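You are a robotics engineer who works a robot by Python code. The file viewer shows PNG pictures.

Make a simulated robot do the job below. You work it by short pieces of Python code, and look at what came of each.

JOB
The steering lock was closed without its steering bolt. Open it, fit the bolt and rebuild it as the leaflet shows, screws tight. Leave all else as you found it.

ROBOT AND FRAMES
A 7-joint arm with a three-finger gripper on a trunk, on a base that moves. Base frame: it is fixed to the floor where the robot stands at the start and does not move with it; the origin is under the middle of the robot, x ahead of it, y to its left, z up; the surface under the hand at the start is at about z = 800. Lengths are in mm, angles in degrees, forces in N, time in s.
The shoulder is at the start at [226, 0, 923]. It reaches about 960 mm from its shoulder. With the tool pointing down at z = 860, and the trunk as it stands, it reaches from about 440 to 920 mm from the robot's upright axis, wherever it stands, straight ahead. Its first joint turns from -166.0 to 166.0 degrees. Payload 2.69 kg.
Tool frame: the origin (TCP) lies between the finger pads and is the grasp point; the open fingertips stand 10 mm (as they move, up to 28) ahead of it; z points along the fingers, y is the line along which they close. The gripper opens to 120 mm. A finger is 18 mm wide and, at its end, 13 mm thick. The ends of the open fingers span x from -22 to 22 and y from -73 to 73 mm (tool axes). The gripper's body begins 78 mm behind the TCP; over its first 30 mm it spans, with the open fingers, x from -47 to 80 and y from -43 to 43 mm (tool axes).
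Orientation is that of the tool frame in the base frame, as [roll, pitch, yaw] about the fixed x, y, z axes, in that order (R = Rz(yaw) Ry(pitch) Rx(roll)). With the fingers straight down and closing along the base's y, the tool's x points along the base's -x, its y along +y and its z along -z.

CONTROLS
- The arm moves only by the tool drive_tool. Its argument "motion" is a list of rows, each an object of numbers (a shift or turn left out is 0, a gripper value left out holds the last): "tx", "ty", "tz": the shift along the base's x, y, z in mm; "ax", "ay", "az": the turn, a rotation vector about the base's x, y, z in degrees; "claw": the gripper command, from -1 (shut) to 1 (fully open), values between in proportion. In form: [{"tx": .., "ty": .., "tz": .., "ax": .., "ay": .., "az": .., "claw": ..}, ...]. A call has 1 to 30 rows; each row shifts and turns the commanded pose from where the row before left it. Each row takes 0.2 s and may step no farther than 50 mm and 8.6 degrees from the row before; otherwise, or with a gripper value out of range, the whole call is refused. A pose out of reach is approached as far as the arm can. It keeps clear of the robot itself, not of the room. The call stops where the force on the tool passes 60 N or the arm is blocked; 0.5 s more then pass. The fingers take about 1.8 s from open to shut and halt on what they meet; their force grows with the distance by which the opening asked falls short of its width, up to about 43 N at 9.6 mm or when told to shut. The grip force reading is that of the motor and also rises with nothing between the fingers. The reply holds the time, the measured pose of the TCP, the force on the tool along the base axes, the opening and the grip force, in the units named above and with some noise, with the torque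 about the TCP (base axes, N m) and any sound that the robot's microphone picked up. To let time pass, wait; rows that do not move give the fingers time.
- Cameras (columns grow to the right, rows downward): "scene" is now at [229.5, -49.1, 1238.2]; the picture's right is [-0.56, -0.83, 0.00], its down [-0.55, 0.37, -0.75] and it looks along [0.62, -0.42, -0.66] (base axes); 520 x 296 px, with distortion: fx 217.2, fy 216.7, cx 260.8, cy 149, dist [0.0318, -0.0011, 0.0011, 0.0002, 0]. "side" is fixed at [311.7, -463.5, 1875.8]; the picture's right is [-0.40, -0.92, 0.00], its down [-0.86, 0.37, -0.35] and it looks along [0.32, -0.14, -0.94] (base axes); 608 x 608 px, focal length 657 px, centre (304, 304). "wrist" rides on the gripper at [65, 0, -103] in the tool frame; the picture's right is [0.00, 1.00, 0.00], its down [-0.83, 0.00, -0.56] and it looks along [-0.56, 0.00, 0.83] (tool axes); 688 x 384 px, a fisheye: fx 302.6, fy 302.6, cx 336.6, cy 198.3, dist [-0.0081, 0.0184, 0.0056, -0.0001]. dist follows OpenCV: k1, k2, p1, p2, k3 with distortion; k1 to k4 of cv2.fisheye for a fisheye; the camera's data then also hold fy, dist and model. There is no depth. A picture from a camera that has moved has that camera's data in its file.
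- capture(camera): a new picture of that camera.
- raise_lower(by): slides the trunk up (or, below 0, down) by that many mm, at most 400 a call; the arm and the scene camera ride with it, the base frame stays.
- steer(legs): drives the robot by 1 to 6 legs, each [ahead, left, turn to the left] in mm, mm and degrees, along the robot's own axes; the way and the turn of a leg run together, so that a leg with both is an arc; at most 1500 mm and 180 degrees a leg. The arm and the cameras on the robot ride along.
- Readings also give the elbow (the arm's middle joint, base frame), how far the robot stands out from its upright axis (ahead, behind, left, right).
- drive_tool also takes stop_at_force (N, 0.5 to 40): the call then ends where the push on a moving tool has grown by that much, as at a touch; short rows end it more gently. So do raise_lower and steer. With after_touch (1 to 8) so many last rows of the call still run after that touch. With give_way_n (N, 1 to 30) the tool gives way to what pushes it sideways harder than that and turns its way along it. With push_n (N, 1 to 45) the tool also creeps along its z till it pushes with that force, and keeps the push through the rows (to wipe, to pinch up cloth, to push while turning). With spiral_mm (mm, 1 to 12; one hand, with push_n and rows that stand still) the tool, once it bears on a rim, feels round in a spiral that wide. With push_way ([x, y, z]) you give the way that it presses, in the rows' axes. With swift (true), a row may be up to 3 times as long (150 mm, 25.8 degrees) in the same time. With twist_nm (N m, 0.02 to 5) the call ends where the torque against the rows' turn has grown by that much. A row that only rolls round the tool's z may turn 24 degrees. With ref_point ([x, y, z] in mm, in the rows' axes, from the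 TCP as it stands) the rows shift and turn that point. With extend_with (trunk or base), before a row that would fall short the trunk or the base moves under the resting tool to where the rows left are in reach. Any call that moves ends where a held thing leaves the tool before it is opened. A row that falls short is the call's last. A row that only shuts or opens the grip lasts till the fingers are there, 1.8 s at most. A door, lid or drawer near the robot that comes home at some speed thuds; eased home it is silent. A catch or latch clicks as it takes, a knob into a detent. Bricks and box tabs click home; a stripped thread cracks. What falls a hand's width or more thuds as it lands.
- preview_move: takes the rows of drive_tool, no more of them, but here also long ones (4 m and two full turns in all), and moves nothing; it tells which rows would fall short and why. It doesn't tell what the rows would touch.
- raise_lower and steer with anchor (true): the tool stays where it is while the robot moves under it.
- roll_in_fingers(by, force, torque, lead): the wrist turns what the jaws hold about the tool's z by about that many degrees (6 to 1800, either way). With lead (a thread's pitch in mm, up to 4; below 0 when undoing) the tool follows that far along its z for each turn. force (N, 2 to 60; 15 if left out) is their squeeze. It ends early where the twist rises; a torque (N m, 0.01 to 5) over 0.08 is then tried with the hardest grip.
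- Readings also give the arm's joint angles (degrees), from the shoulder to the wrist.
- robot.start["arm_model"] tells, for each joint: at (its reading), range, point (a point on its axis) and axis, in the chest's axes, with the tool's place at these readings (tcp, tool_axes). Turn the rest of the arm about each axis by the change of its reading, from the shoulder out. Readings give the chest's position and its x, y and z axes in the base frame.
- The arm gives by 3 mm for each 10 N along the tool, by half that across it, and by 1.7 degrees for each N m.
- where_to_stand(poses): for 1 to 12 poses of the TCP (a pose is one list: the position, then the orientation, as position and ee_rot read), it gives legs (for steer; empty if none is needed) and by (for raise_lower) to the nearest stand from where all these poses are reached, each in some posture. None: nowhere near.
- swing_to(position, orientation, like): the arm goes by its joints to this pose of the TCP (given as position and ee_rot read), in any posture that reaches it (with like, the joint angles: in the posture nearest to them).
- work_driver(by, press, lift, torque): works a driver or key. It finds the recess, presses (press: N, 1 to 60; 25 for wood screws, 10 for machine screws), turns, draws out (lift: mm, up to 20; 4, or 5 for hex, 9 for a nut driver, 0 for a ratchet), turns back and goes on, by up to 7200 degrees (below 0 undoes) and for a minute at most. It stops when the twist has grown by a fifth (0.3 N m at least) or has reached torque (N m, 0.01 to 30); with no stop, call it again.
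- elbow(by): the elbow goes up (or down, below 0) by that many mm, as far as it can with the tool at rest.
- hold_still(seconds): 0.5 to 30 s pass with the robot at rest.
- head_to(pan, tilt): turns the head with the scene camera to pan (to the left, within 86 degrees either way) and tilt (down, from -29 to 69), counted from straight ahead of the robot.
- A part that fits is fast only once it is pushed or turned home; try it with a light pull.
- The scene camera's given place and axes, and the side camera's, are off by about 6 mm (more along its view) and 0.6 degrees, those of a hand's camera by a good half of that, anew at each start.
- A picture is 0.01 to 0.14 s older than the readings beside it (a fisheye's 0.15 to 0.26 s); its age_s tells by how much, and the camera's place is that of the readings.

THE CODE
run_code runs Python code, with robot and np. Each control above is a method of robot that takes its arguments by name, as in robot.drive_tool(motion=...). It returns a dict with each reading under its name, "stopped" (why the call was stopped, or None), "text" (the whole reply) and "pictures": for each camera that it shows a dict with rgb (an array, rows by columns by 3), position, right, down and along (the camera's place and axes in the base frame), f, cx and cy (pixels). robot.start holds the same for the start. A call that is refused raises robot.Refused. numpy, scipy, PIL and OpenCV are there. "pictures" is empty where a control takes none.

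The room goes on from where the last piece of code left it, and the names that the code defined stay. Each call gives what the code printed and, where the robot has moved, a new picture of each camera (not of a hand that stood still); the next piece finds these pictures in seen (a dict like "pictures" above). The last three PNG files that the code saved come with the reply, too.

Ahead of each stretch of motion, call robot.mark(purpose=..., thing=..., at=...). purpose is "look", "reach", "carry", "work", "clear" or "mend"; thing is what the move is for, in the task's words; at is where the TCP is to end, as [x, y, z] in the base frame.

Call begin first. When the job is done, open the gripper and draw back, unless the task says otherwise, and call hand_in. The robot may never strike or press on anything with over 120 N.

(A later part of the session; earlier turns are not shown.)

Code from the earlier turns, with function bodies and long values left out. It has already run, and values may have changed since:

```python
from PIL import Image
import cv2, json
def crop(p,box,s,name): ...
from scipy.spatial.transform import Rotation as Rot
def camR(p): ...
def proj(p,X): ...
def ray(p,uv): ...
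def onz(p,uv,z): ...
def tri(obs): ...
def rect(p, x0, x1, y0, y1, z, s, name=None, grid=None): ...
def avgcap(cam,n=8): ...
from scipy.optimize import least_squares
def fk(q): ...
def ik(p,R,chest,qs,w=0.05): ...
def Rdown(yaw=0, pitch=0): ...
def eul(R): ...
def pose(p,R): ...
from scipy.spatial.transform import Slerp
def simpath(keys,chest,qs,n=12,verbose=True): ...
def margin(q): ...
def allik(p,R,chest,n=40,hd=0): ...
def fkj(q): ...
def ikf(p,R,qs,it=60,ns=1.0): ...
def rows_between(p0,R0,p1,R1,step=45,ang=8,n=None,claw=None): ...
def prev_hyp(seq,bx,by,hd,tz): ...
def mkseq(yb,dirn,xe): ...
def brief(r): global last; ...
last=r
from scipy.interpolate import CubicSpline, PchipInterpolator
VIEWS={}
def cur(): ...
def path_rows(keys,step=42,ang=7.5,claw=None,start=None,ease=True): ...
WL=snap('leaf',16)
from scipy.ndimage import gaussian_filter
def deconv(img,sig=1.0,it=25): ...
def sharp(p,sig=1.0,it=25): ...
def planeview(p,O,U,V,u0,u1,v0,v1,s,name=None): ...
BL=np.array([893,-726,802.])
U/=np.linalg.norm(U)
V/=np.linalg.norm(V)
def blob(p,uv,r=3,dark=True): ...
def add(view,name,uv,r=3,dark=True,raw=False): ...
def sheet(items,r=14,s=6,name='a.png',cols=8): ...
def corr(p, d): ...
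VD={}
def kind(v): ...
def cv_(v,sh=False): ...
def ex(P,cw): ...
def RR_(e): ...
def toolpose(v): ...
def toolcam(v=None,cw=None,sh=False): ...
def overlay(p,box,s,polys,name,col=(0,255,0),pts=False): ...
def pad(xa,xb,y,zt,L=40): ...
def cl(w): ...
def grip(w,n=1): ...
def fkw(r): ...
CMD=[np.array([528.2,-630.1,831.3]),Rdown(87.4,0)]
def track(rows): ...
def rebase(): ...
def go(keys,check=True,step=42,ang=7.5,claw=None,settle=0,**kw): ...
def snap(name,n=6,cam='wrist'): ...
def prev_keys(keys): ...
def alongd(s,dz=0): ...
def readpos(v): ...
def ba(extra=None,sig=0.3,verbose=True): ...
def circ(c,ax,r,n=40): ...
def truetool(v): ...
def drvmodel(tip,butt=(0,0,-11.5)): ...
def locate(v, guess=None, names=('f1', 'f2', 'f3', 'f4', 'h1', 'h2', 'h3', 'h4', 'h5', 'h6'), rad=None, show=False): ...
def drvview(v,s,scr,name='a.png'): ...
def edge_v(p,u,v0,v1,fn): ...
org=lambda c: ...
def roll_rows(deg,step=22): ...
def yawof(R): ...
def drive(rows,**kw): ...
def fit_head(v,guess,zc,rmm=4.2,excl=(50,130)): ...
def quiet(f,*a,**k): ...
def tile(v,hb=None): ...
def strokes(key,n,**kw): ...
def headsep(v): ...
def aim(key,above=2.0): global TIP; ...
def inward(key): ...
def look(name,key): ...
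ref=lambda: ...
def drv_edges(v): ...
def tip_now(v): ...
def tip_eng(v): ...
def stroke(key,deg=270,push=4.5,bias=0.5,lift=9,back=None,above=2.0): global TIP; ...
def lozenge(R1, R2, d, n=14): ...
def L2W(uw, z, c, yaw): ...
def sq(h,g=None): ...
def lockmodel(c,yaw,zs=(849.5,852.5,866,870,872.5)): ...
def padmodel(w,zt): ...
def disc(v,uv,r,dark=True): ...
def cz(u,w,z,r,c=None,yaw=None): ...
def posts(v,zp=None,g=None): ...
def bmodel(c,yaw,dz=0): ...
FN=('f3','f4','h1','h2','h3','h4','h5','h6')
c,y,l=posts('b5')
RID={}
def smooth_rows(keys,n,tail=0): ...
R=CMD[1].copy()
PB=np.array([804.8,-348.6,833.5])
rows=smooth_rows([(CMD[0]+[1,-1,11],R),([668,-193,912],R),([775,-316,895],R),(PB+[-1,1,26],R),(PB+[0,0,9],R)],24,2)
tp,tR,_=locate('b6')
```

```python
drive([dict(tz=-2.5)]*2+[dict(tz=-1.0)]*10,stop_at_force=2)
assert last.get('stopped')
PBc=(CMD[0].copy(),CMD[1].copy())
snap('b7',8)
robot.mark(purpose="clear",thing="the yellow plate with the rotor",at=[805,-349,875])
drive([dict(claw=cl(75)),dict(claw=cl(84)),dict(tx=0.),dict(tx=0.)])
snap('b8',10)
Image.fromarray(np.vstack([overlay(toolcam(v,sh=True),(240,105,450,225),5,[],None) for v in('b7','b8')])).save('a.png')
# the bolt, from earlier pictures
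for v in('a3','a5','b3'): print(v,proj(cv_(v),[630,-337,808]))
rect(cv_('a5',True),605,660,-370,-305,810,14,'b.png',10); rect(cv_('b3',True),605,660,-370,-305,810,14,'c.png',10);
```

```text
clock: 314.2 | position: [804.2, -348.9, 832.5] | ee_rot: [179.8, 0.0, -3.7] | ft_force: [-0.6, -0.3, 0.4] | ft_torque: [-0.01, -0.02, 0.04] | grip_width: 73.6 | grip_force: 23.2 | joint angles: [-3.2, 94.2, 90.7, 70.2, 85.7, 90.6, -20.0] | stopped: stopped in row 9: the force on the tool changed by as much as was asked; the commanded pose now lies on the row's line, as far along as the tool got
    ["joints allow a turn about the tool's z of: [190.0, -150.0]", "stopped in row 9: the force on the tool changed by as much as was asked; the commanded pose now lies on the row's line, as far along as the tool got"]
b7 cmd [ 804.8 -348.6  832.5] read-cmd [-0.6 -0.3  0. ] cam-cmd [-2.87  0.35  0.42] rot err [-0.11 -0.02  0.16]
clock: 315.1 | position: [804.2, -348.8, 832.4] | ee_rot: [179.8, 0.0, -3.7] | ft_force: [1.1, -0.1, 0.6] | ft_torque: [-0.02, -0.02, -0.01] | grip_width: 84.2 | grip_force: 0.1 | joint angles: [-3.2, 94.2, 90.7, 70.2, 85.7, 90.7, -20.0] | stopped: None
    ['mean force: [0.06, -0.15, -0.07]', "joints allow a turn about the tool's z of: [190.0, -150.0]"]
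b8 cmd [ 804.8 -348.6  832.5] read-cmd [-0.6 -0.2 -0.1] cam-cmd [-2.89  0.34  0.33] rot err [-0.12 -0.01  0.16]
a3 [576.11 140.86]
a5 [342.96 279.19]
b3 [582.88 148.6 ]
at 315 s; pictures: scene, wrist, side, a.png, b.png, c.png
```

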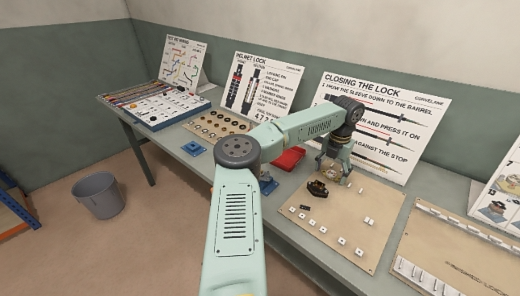

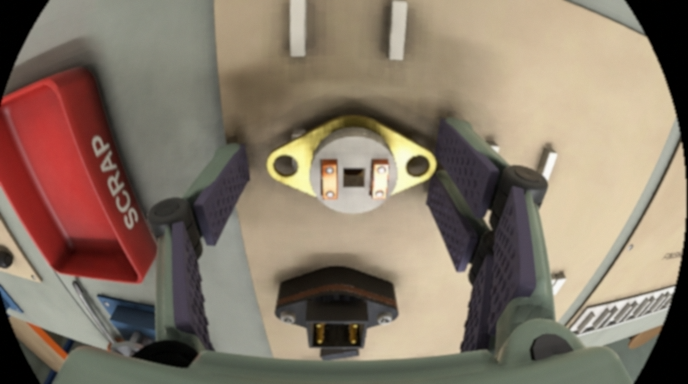

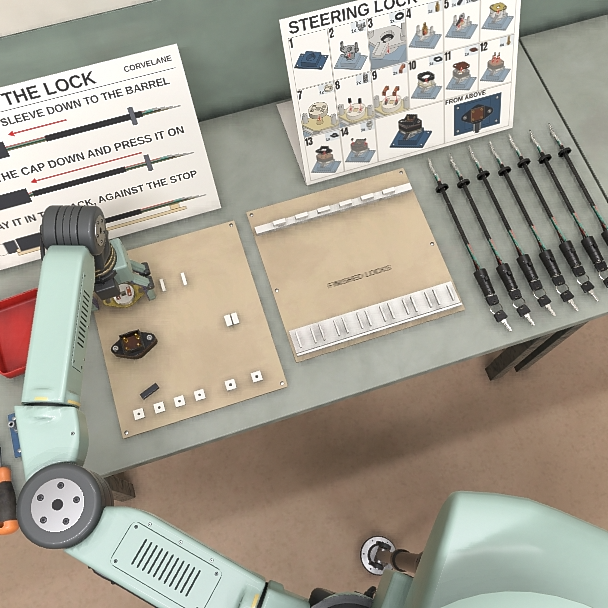

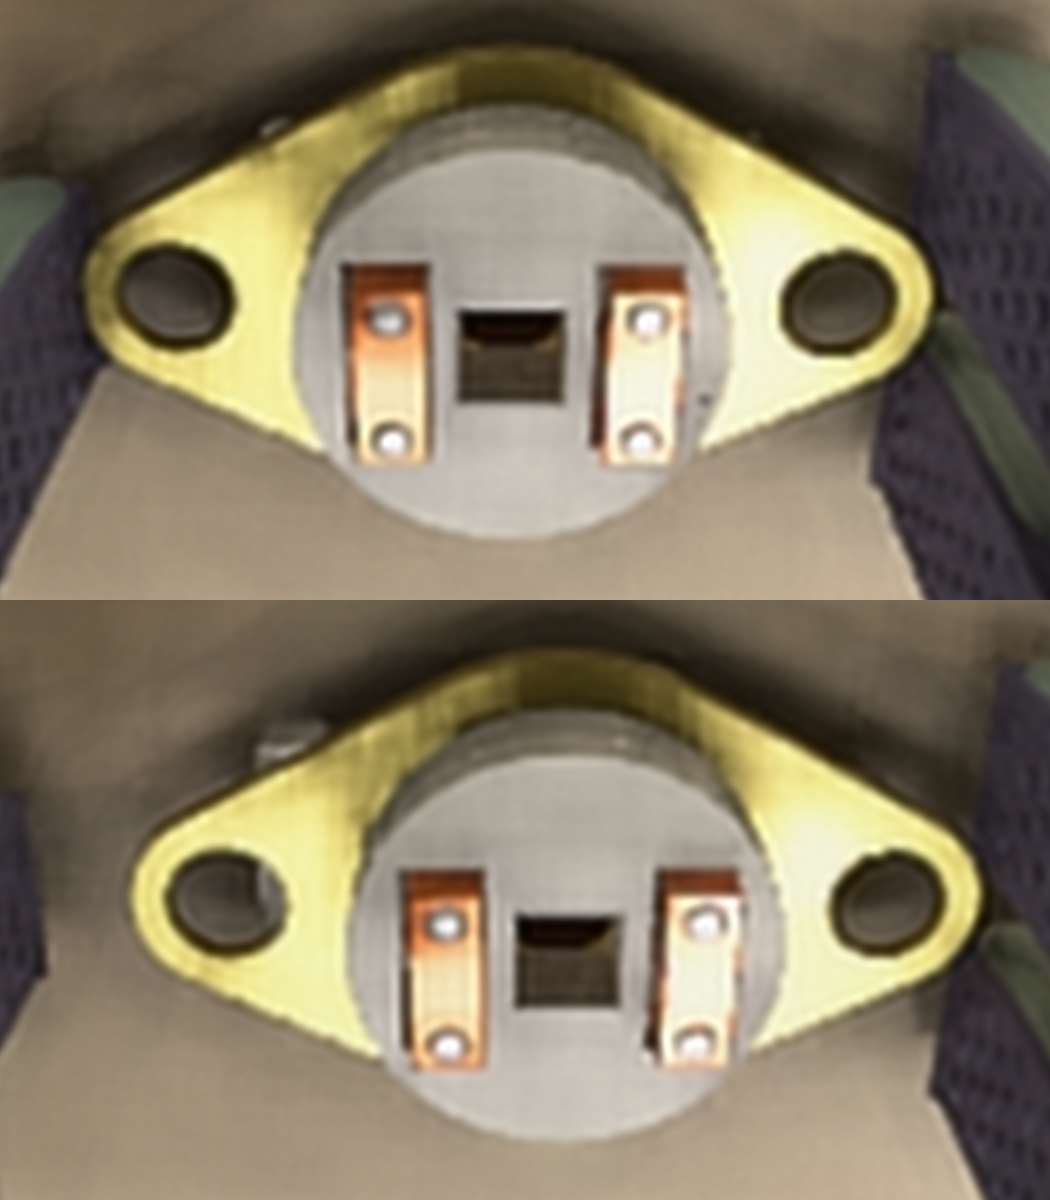

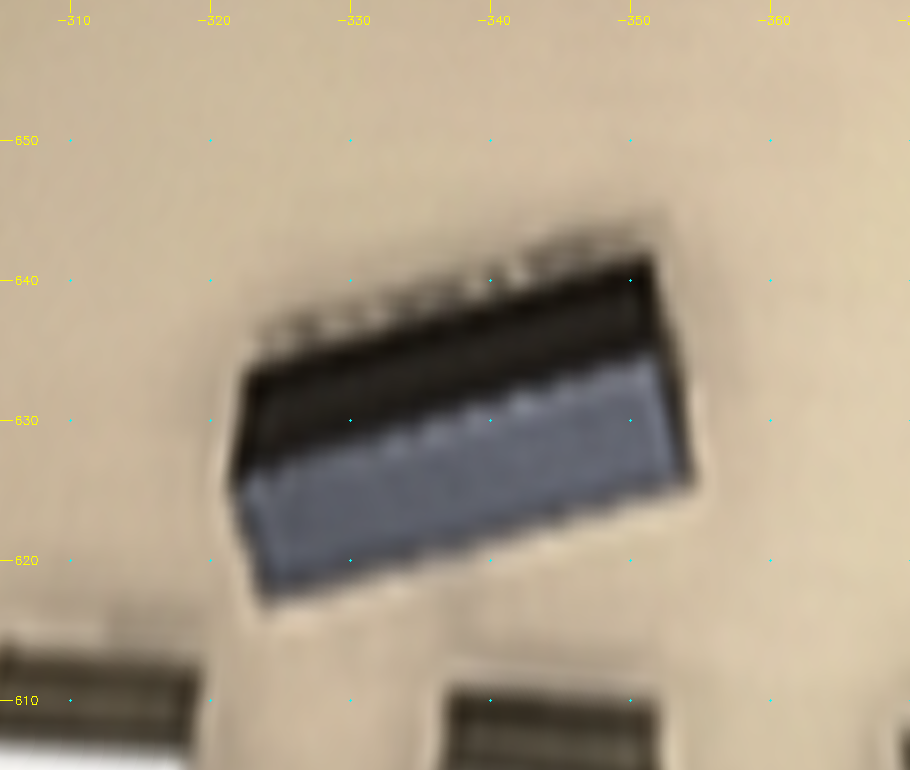

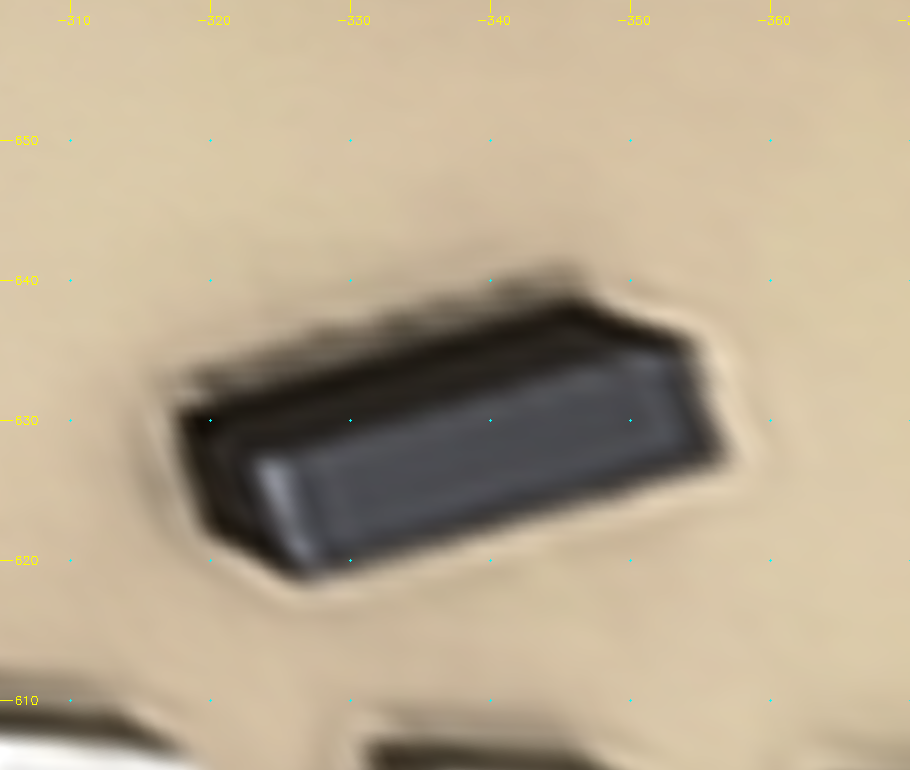

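```python
def gray(v): return VIEWS[v]['rgbf'].mean(2).astype(np.float32)
def fit_circle(v,c,r,z,sign,angs=range(0,360,10),span=3.0,chan=None,fixr=False):
    # circle in the tool frame at depth z; sign=+1 if brighter outside
    tc=toolcam(v); g=gray(v) if chan is None else chan(VIEWS[v]['rgbf']).astype(np.float32); c=np.array(c,float); a=np.radians(list(angs)); D=np.stack([np.cos(a),np.sin(a)],1)
    for sp in (span,1.0,0.7):
        rs=np.arange(-sp,sp+.01,0.05); P=c+D[:,None,:]*(r+rs)[None,:,None]
        uv=proj(tc,np.concatenate([P,np.full(P.shape[:2]+(1,),z)],-1)).astype(np.float32)
        pr=cv2.remap(g,uv[...,0],uv[...,1],cv2.INTER_CUBIC); d=np.gradient(gaussian_filter(pr,(0,3)),axis=1)*sign
        w=np.maximum(d-0.7*d.max(1,keepdims=True),0); e=c+D*(r+(w*rs).sum(1)/np.maximum(w.sum(1),1e-9))[:,None]
        s=least_squares(lambda x:np.linalg.norm(e-x[:2],axis=1)-(r if fixr else x[2]),np.r_[c,r],loss='cauchy',f_scale=0.08); c=s.x[:2]; r=r if fixr else s.x[2]
    return c,r,float(np.median(np.abs(s.fun)))
yel=lambda im:(im[...,0]+im[...,1])/2-im[...,2]*0.8
def bridges(v,g,z=4.6):
    tc=toolcam(v); out=[]
    for dx,dy in((-5.4,-9.6),(5.4,-9.6),(-5.4,9.6),(5.4,9.6)):
        uv=proj(tc,[g[0]+dx,g[1]+dy,z]); p=dict(rgbf=np.repeat(VIEWS[v]['rgbf'][...,2:],3,2)); b=blob(p,blob(p,uv,3.2,False),2.8,False); out.append(onz(tc,b,z)[:2])
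    return np.array(out)
def plate_in_hand(v,g=(0.3,1.0),z=19.1):
    a,ra,ea=fit_circle(v,[g[0],g[1]-29],5.4,z,1,chan=yel,span=2); b,rb,eb=fit_circle(v,[g[0],g[1]+29],5.4,z,1,chan=yel,span=2)
    c=(a+b)/2; yaw=np.degrees(np.arctan2(-(b-a)[0],(b-a)[1]))
    # rotor: its rim toward the robot, and the square hole
    rc,rr,er=fit_circle(v,c,17.8,z-10.8,-1,angs=range(135,226,5),chan=lambda im:im[...,2],fixr=True,span=1.5)
    sq_=fit_square(v,c,z-10.8)
    print(v,'plate',c,'yaw',round(yaw,2),'sep',round(np.linalg.norm(b-a),2),'r',round(ra,2),round(rb,2),'| square',sq_[:2]-c,'yaw',round(sq_[2]-yaw,2),'half',round(sq_[3],2))
    return c,yaw,sq_
def fit_square(v,c,z):
    tc=toolcam(v); g=VIEWS[v]['rgbf'][...,2].astype(np.float32); x=np.r_[c,0,4.2]
    for sp in (1.6,0.8):
        E=[];N=[]
        for k in range(4):
            a=np.radians(x[2]+90*k); n=np.array([np.cos(a),np.sin(a)]); t=np.array([-n[1],n[0]]); rs=np.arange(-sp,sp+.01,0.05)
            P=x[:2]+t*np.linspace(-2.8,2.8,9)[:,None,None]+n*(x[3]+rs)[None,:,None]
            uv=proj(tc,np.concatenate([P,np.full(P.shape[:2]+(1,),z)],-1)).astype(np.float32)
            d=np.gradient(gaussian_filter(cv2.remap(g,uv[...,0],uv[...,1],cv2.INTER_CUBIC),(0,3)),axis=1); w=np.maximum(d-0.7*d.max(1,keepdims=True),0)
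            E+=list((P*w[...,None]).sum(1)/np.maximum(w.sum(1),1e-9)[:,None]); N+=[k]*9
        E=np.array(E); N=np.array(N)
        x=least_squares(lambda x:(E[:,0]-x[0])*np.cos(np.radians(x[2]+90*N))+(E[:,1]-x[1])*np.sin(np.radians(x[2]+90*N))-x[3],x,loss='cauchy',f_scale=0.08).x
    return x
for v in('b5','b6','b7'): plate_in_hand(v)
plate_in_hand('b8',(0.1,5.3))
Image.fromarray(np.hstack([overlay(toolcam(v,sh=True),(400,125,470,205),10,[],None) for v in('b7','b8')])).save('a.png')
```

```text
b5 plate [0.06 1.  ] yaw 0.33 sep 58.56 r 5.49 5.34 | square [0.22 0.06] yaw 0.37 half 4.3
b6 plate [0.03 0.93] yaw 0.3 sep 58.56 r 5.44 5.27 | square [0.2  0.08] yaw -0.24 half 4.31
b7 plate [0.01 0.94] yaw 0.23 sep 58.57 r 5.33 5.25 | square [0.16 0.13] yaw -0.15 half 4.24
b8 plate [-0.28  5.43] yaw -0.47 sep 58.56 r 5.33 5.27 | square [0.04 0.18] yaw 0.18 half 4.21
at 315 s; pictures: a.png
```

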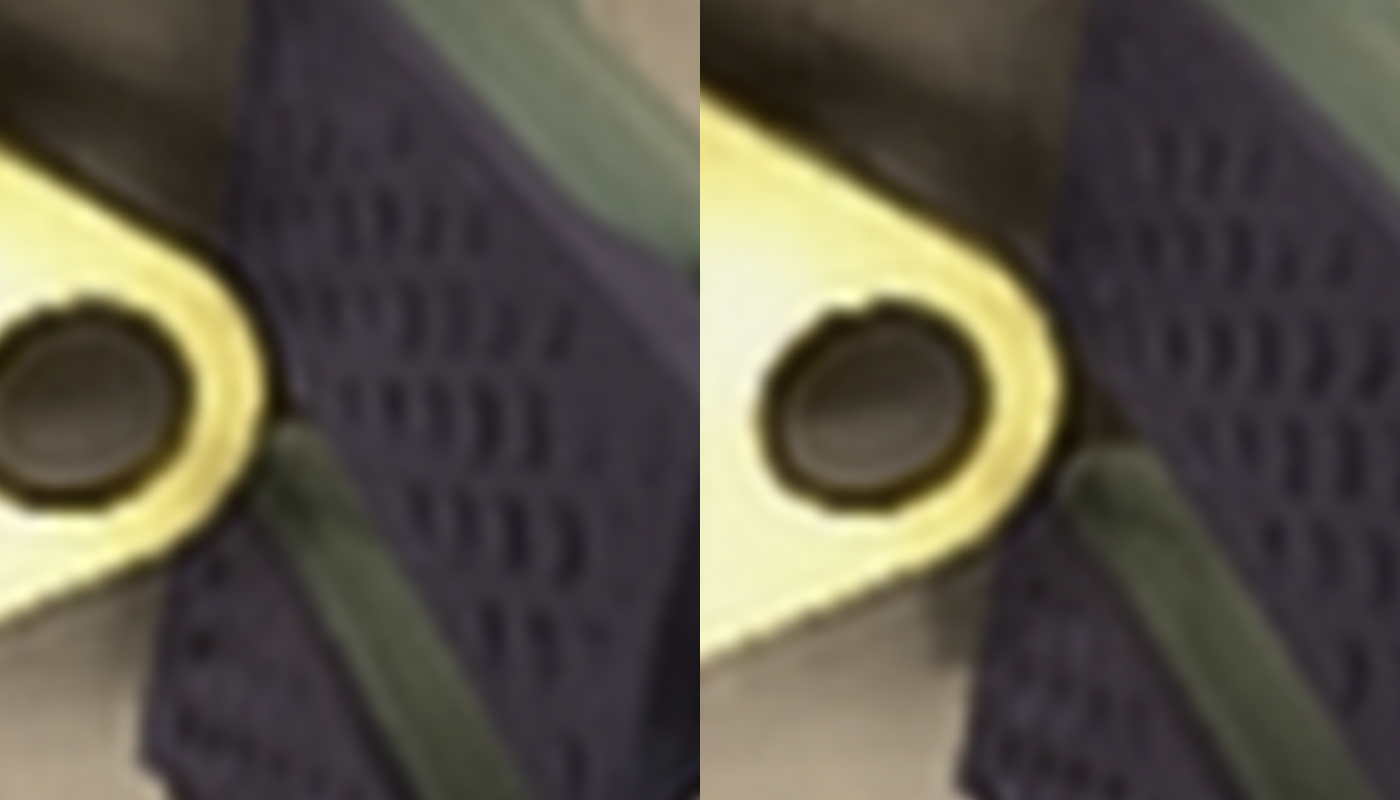

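```python
drive([dict(claw=cl(92)),dict(tx=0.),dict(tx=0.)])
snap('b9',10); cB,yB,sB=plate_in_hand('b9',(-0.3,5.5))
```

```text
clock: 316.1 | position: [804.2, -348.8, 832.5] | ee_rot: [179.8, 0.0, -3.7] | ft_force: [-0.2, 1.0, 0.4] | ft_torque: [-0.01, -0.03, -0.01] | grip_width: 92.2 | grip_force: 0.0 | joint angles: [-3.2, 94.2, 90.7, 70.2, 85.7, 90.7, -20.0] | stopped: None
    ['mean force: [-0.05, 0.0, 0.09]', "joints allow a turn about the tool's z of: [190.0, -150.0]"]
b9 cmd [ 804.8 -348.6  832.5] read-cmd [-0.6 -0.2  0. ] cam-cmd [-2.89  0.34  0.33] rot err [-0.12 -0.01  0.16]
b9 plate [-0.23  5.46] yaw -0.47 sep 58.53 r 5.33 5.27 | square [0.01 0.15] yaw -0.05 half 4.22
at 316 s; pictures: scene, wrist, side
```

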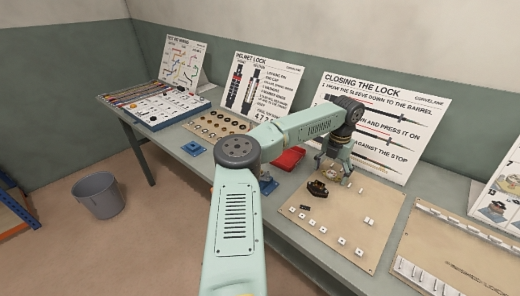

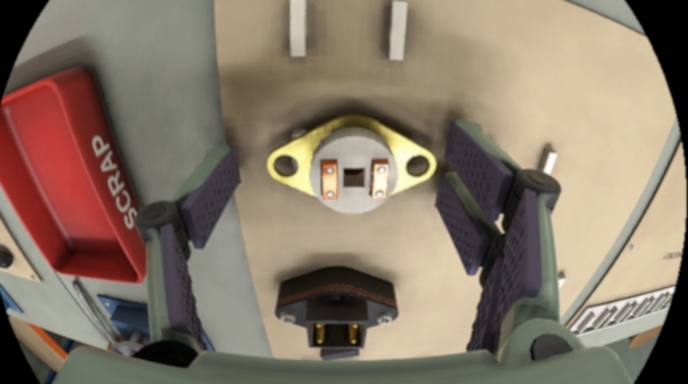

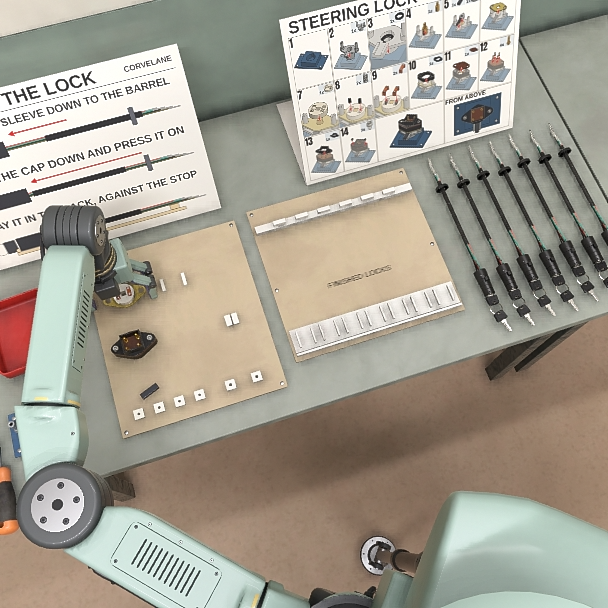

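```python
a5=cv_('a5'); b3=cv_('b3')
def rp(p,x,y,z=810): return proj(p,[x,y,z])
cs=[]
for A_,B_ in(((626,-321.4),(627.4,-323.5)),((635,-352),(635.6,-354.6)),((625.2,-354.7),(626.8,-357.2)),((616.4,-324),(618.5,-326.8))):
    X,e=tri([(a5,rp(a5,*A_)),(b3,rp(b3,*B_))]); cs.append(X); print(X,e)
cs=np.array(cs); BC=cs.mean(0); d=(cs[0]+cs[3]-cs[1]-cs[2])/2; BY=np.degrees(np.arctan2(d[1],d[0])); print(BC,BY,np.linalg.norm(d))
R=CMD[1].copy()
robot.mark(purpose="reach",thing="the steering bolt",at=[627,-339,835])
rows=path_rows([(CMD[0]+[0,0,38],R),([760,-347,895],Rdown(160)),([660,-341,895],Rdown(BY+8)),([BC[0]+1,BC[1],862],Rdown(BY))],start=CMD,step=36)
for k,r in enumerate(rows): r['claw']=cl(92) if k<2 else cl(24)
drive(rows+[dict(tx=0.)]*2)
snap('d1',12); locate('d1'); snap('sd1',8,'side')
crop(sharp(VIEWS['d1']),(250,80,450,360),4.2,'a.png'); crop(VIEWS['sd1'],(0,385,90,465),12,'b.png')
```

```text
[ 628.23 -321.72  811.81] [array([-0. , -0.1]), array([0. , 0.1])]
[ 636.67 -351.99  811.86] [array([0.2, 0.5]), array([-0.2, -0.4])]
[ 627.87 -354.49  812.22] [array([-0., -0.]), array([0., 0.])]
[ 619.72 -324.37  812.48] [array([-0.1, -0.2]), array([0.1, 0.1])]
[ 628.12 -338.15  812.09] 105.3571728341024 31.31423942723582
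clock: 318.8 | position: [629.2, -337.8, 863.8] | ee_rot: [-179.9, 0.3, -74.7] | ft_force: [-0.5, -0.5, -0.5] | ft_torque: [-0.03, -0.01, 0.03] | grip_width: 24.0 | grip_force: 0.1 | joint angles: [-29.1, 94.6, 83.6, 111.2, 83.6, 94.4, 35.4] | stopped: None
    ['mean force: [0.3, -0.4, -0.66]', "joints allow a turn about the tool's z of: [130.0, -210.0]"]
d1 cmd [ 629.12 -338.15  862.  ] read-cmd [0.08 0.35 1.8 ] cam-cmd [-1.28  0.23  1.09] rot err [ 0.26 -0.07 -0.01]
locate {'f1': [0.1, -0.1], 'f2': [3.7, 1.7], 'h1': [-2.3, -2.1], 'h3': [-0.1, 0.1], 'h4': [0.1, -0.1]}
  true tcp [ 628.26 -338.27  863.16] true-cmd [-0.87 -0.12  1.16] true-read [-0.94 -0.47 -0.64]
at 319 s; pictures: scene, wrist, side, a.png, b.png
```

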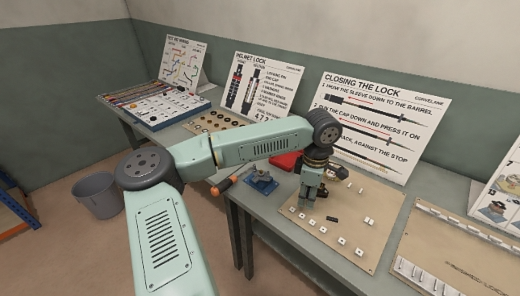

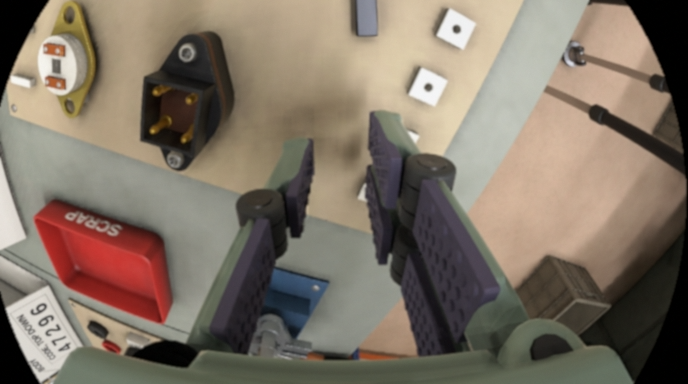

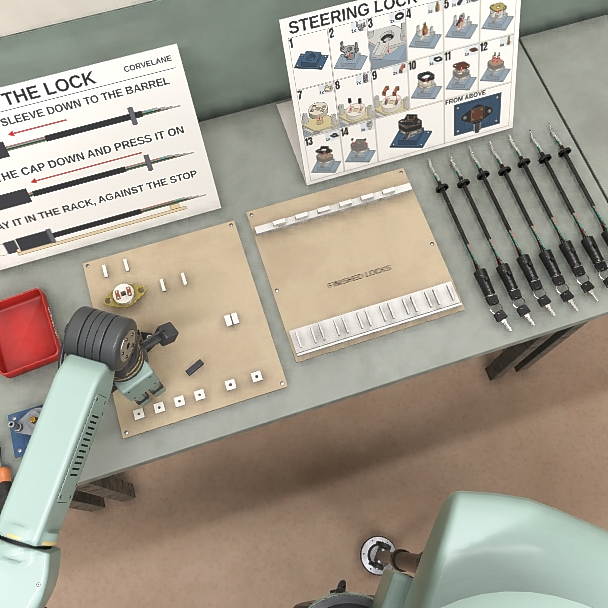

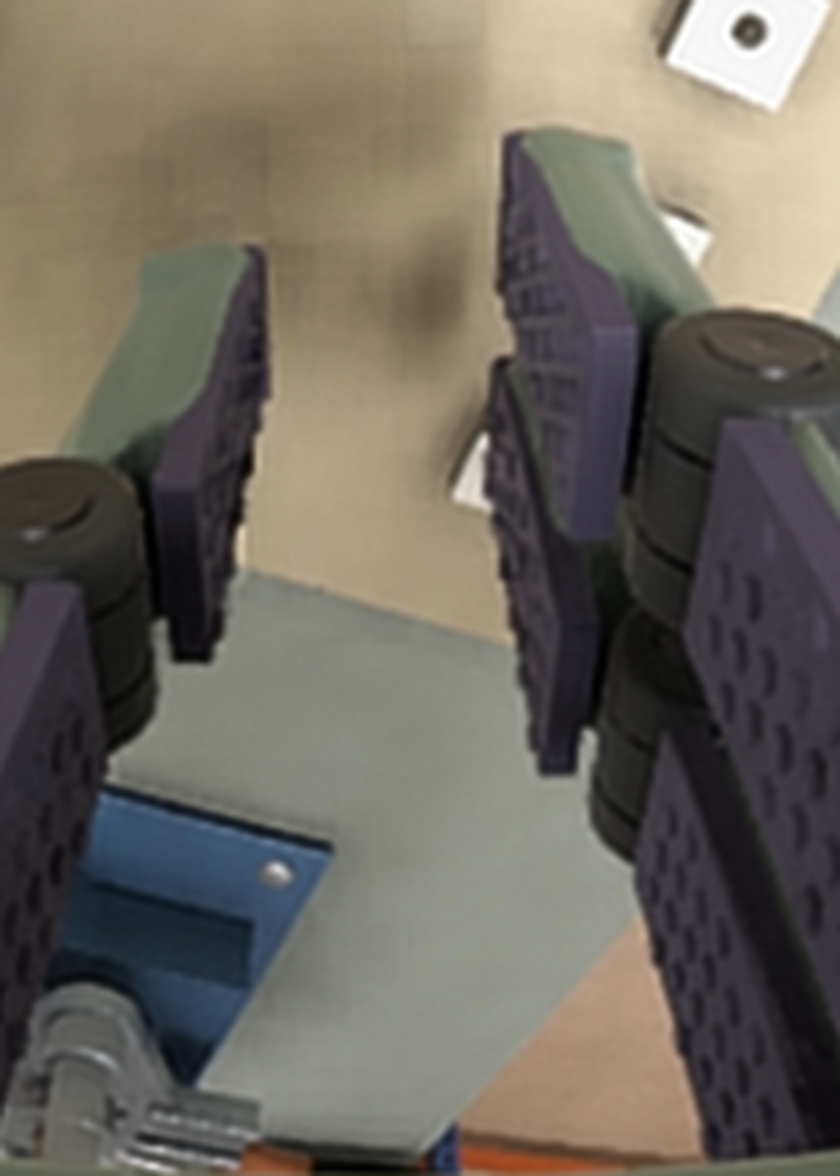

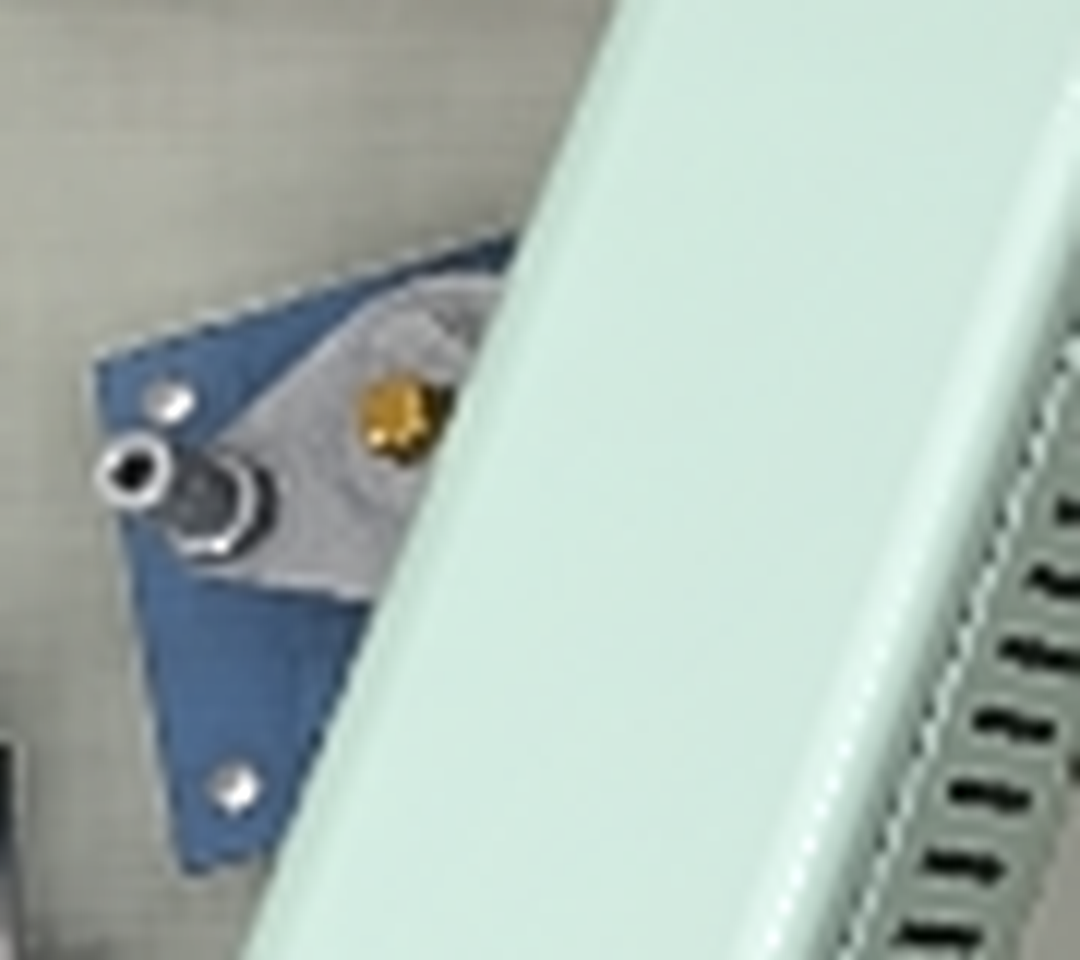

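```python
rect(cv_('sd1'),570,850,-540,-270,811,4,'a.png',20); rect(cv_('d1',True),570,850,-540,-270,811,4,'b.png',20)
print(last['text'])
```

```text
clock: 318.8
position: [629.2, -337.8, 863.8]
ee_rot: [-179.9, 0.3, -74.7]
ft_force: [-0.5, -0.5, -0.5]
mean force: [0.3, -0.4, -0.66]
ft_torque: [-0.03, -0.01, 0.03]
grip_width: 24.0
grip_force: 0.1
joint angles: [-29.1, 94.6, 83.6, 111.2, 83.6, 94.4, 35.4]
elbow: [327.4, -139.7, 1068.2]
joints allow a turn about the tool's z of: [130.0, -210.0]
trunk travel left (down, up): [-612.0, 1.0]
robot x, y, heading: [19.5, -628.1, 43.3]
stands out: [687.0, 306.0, 306.0, 306.0]
chest position: [114.6, -539.5, 1036.1]
chest axes: [[0.7276, 0.6861, 0.0], [-0.6861, 0.7276, 0.0], [0.0, 0.0, 1.0]]
head pan, tilt: [-8.1, 37.9]
at 319 s; pictures: a.png, b.png
```

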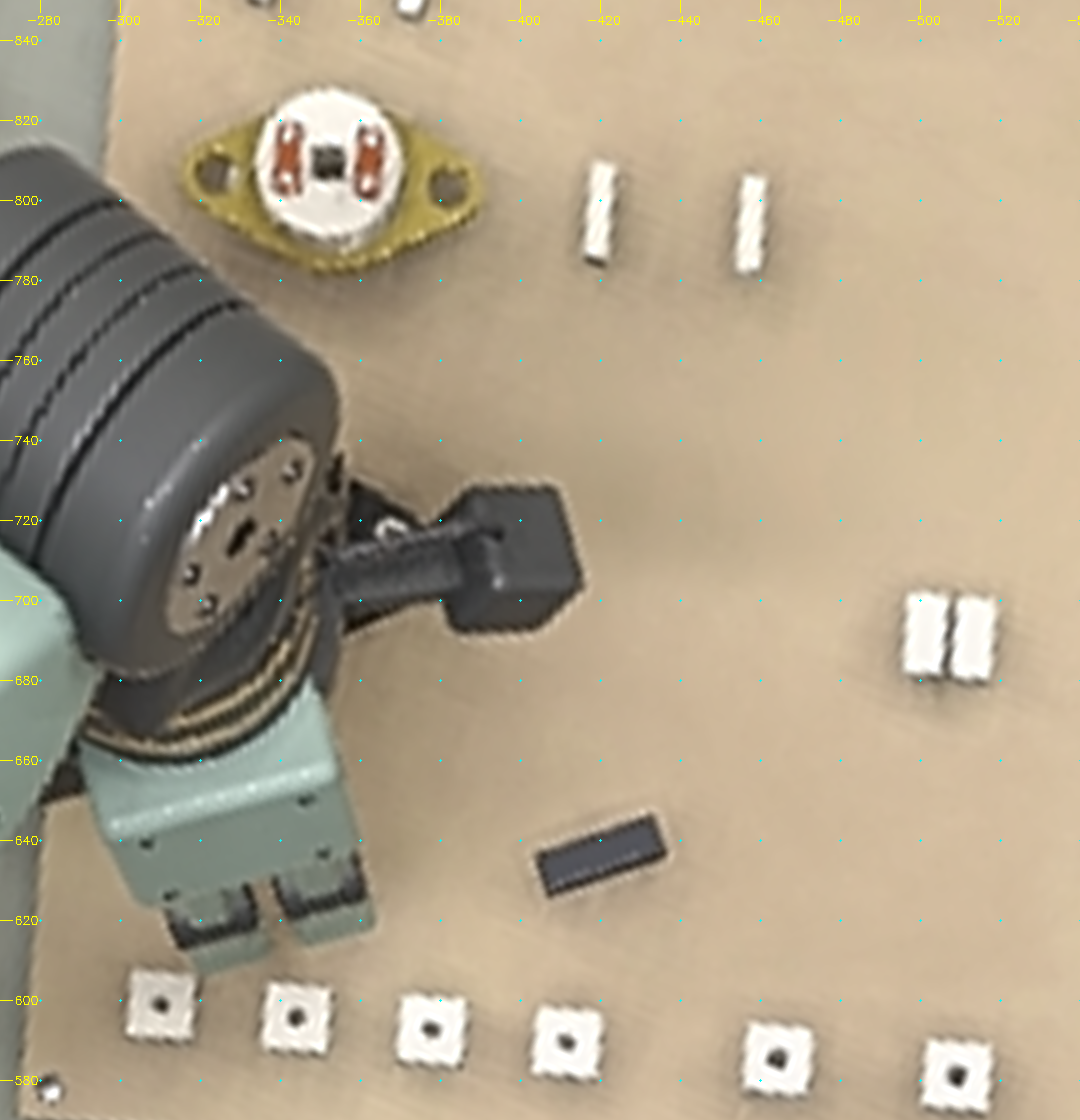

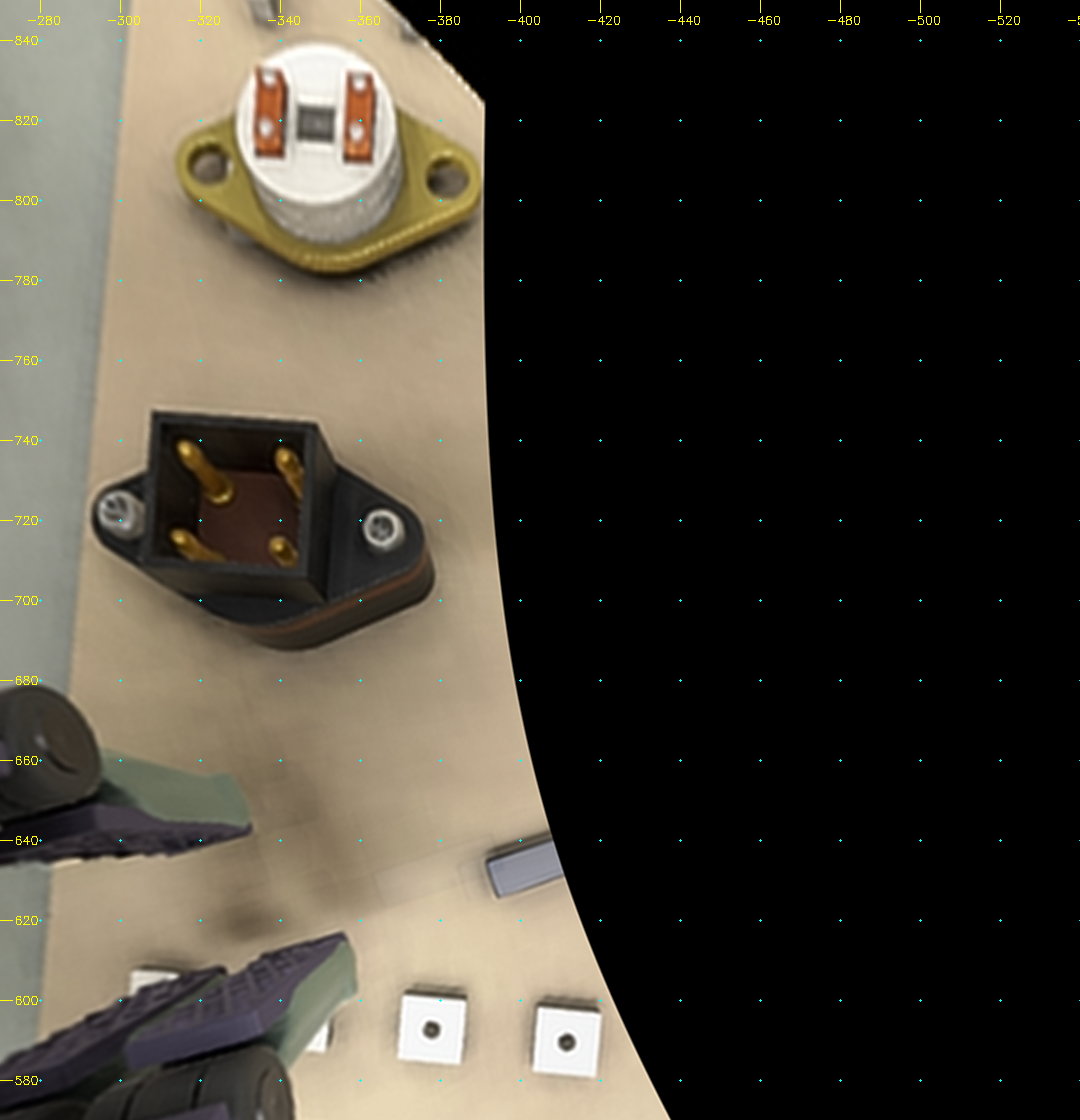

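```python
brief(robot.hold_still(seconds=1.0)); snap('sd2',8,'side'); snap('d2',4); locate('d2')
def bolt_side(v):
    im=rect(cv_(v),605,690,-560,-300,810,6); g=im.mean(2); m=(g<105).astype(np.uint8)
    n,lab,stt,cen=cv2.connectedComponentsWithStats(m); out=[]
    for k in range(1,n):
        if 7000<stt[k,4]<17000:
            (cx,cy),(w,h),a=cv2.minAreaRect(np.argwhere(lab==k)[:,::-1].astype(np.float32)); out.append((690-cy/6,-300-cx/6,w/6,h/6,a))
    return out
print(bolt_side('s0'),bolt_side('sd1'),bolt_side('sd2'))
```

```text
clock: 320.2 | position: [629.3, -337.9, 864.1] | ee_rot: [-180.0, 0.3, -74.6] | ft_force: [-0.9, 0.3, 0.3] | ft_torque: [-0.04, 0.0, -0.01] | grip_width: 24.0 | grip_force: 0.0 | joint angles: [-29.0, 94.6, 83.6, 111.1, 83.5, 94.5, 35.4] | stopped: None
    ['mean force: [0.11, -0.23, 0.21]']
d2 cmd [ 629.12 -338.15  862.  ] read-cmd [0.18 0.25 2.1 ] cam-cmd [-1.21  0.24  1.22] rot err [ 0.27 -0.08  0.02]
locate {'f1': [0.1, -0.1], 'f2': [3.6, 1.2], 'h1': [-2.1, -2.2], 'h3': [-0.1, 0.1], 'h4': [0.1, -0.1]}
  true tcp [ 628.37 -338.22  863.29] true-cmd [-0.75 -0.07  1.29] true-read [-0.93 -0.32 -0.81]
[(627.5426127115885, -338.11546834309894, 12.186837514241537, 31.941970825195312, 73.88658142089844)] [(636.3416697184244, -420.1083475748698, 11.647720336914062, 31.939002990722656, 71.56504821777344)] [(636.3246561686198, -420.11806233723956, 11.635304768880209, 31.946197509765625, 71.67460632324219), (622.0049336751302, -337.1835174560547, 18.913846333821613, 51.00262451171875, 73.68614959716797)]
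at 320 s; pictures: scene, wrist, side
```

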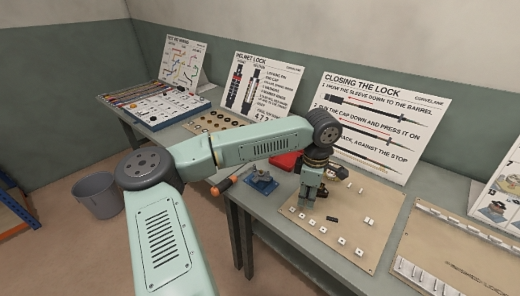

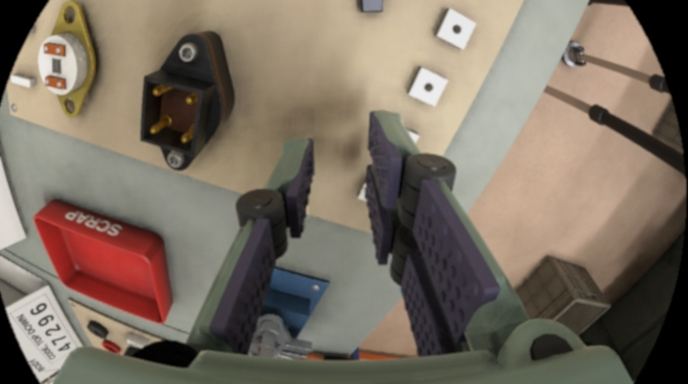

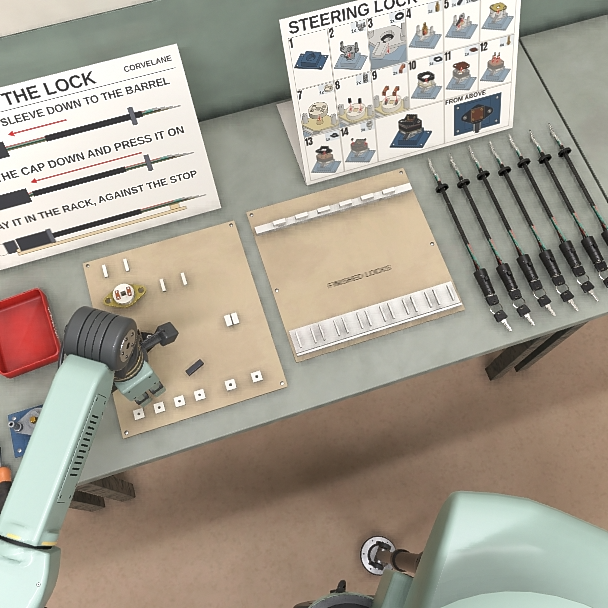

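```python
im1=planeview(cv_('s0'),BL,U,V,275,420,-5,100,8); im2=planeview(sharp(WL),BL,U,V,275,420,-25,80,8)
Image.fromarray(im1).save('a.png'); Image.fromarray(im2).save('b.png')
c=np.array([642.85,-163.8]); y=-4.0
def chan(z,h,w0,w1): return L2W([[-h,w0],[-h,w1],[h,w1],[h,w0]],z,c,y)
m=[chan(843,8.2,-12,-36.5),chan(843,5.1,-12,-36.5),chan(839.7,5.1,-12,-36.5)]
a=overlay(cv_('b3',True),(310,195,375,235),10,m,None); VD['p1']=VD['p1']*0.3
b=overlay(cv_('w8',True),(400,50,465,90),10,m,None); d=overlay(cv_('d2',True),(245,310,330,362),7.65,m+[cz(0,0,846,10.5,c,y)],None)
Image.fromarray(np.vstack([a[:,:650],b[:,:650],d[:,:650]])).save('c.png')
```

```text
at 320 s; pictures: a.png, b.png, c.png
```

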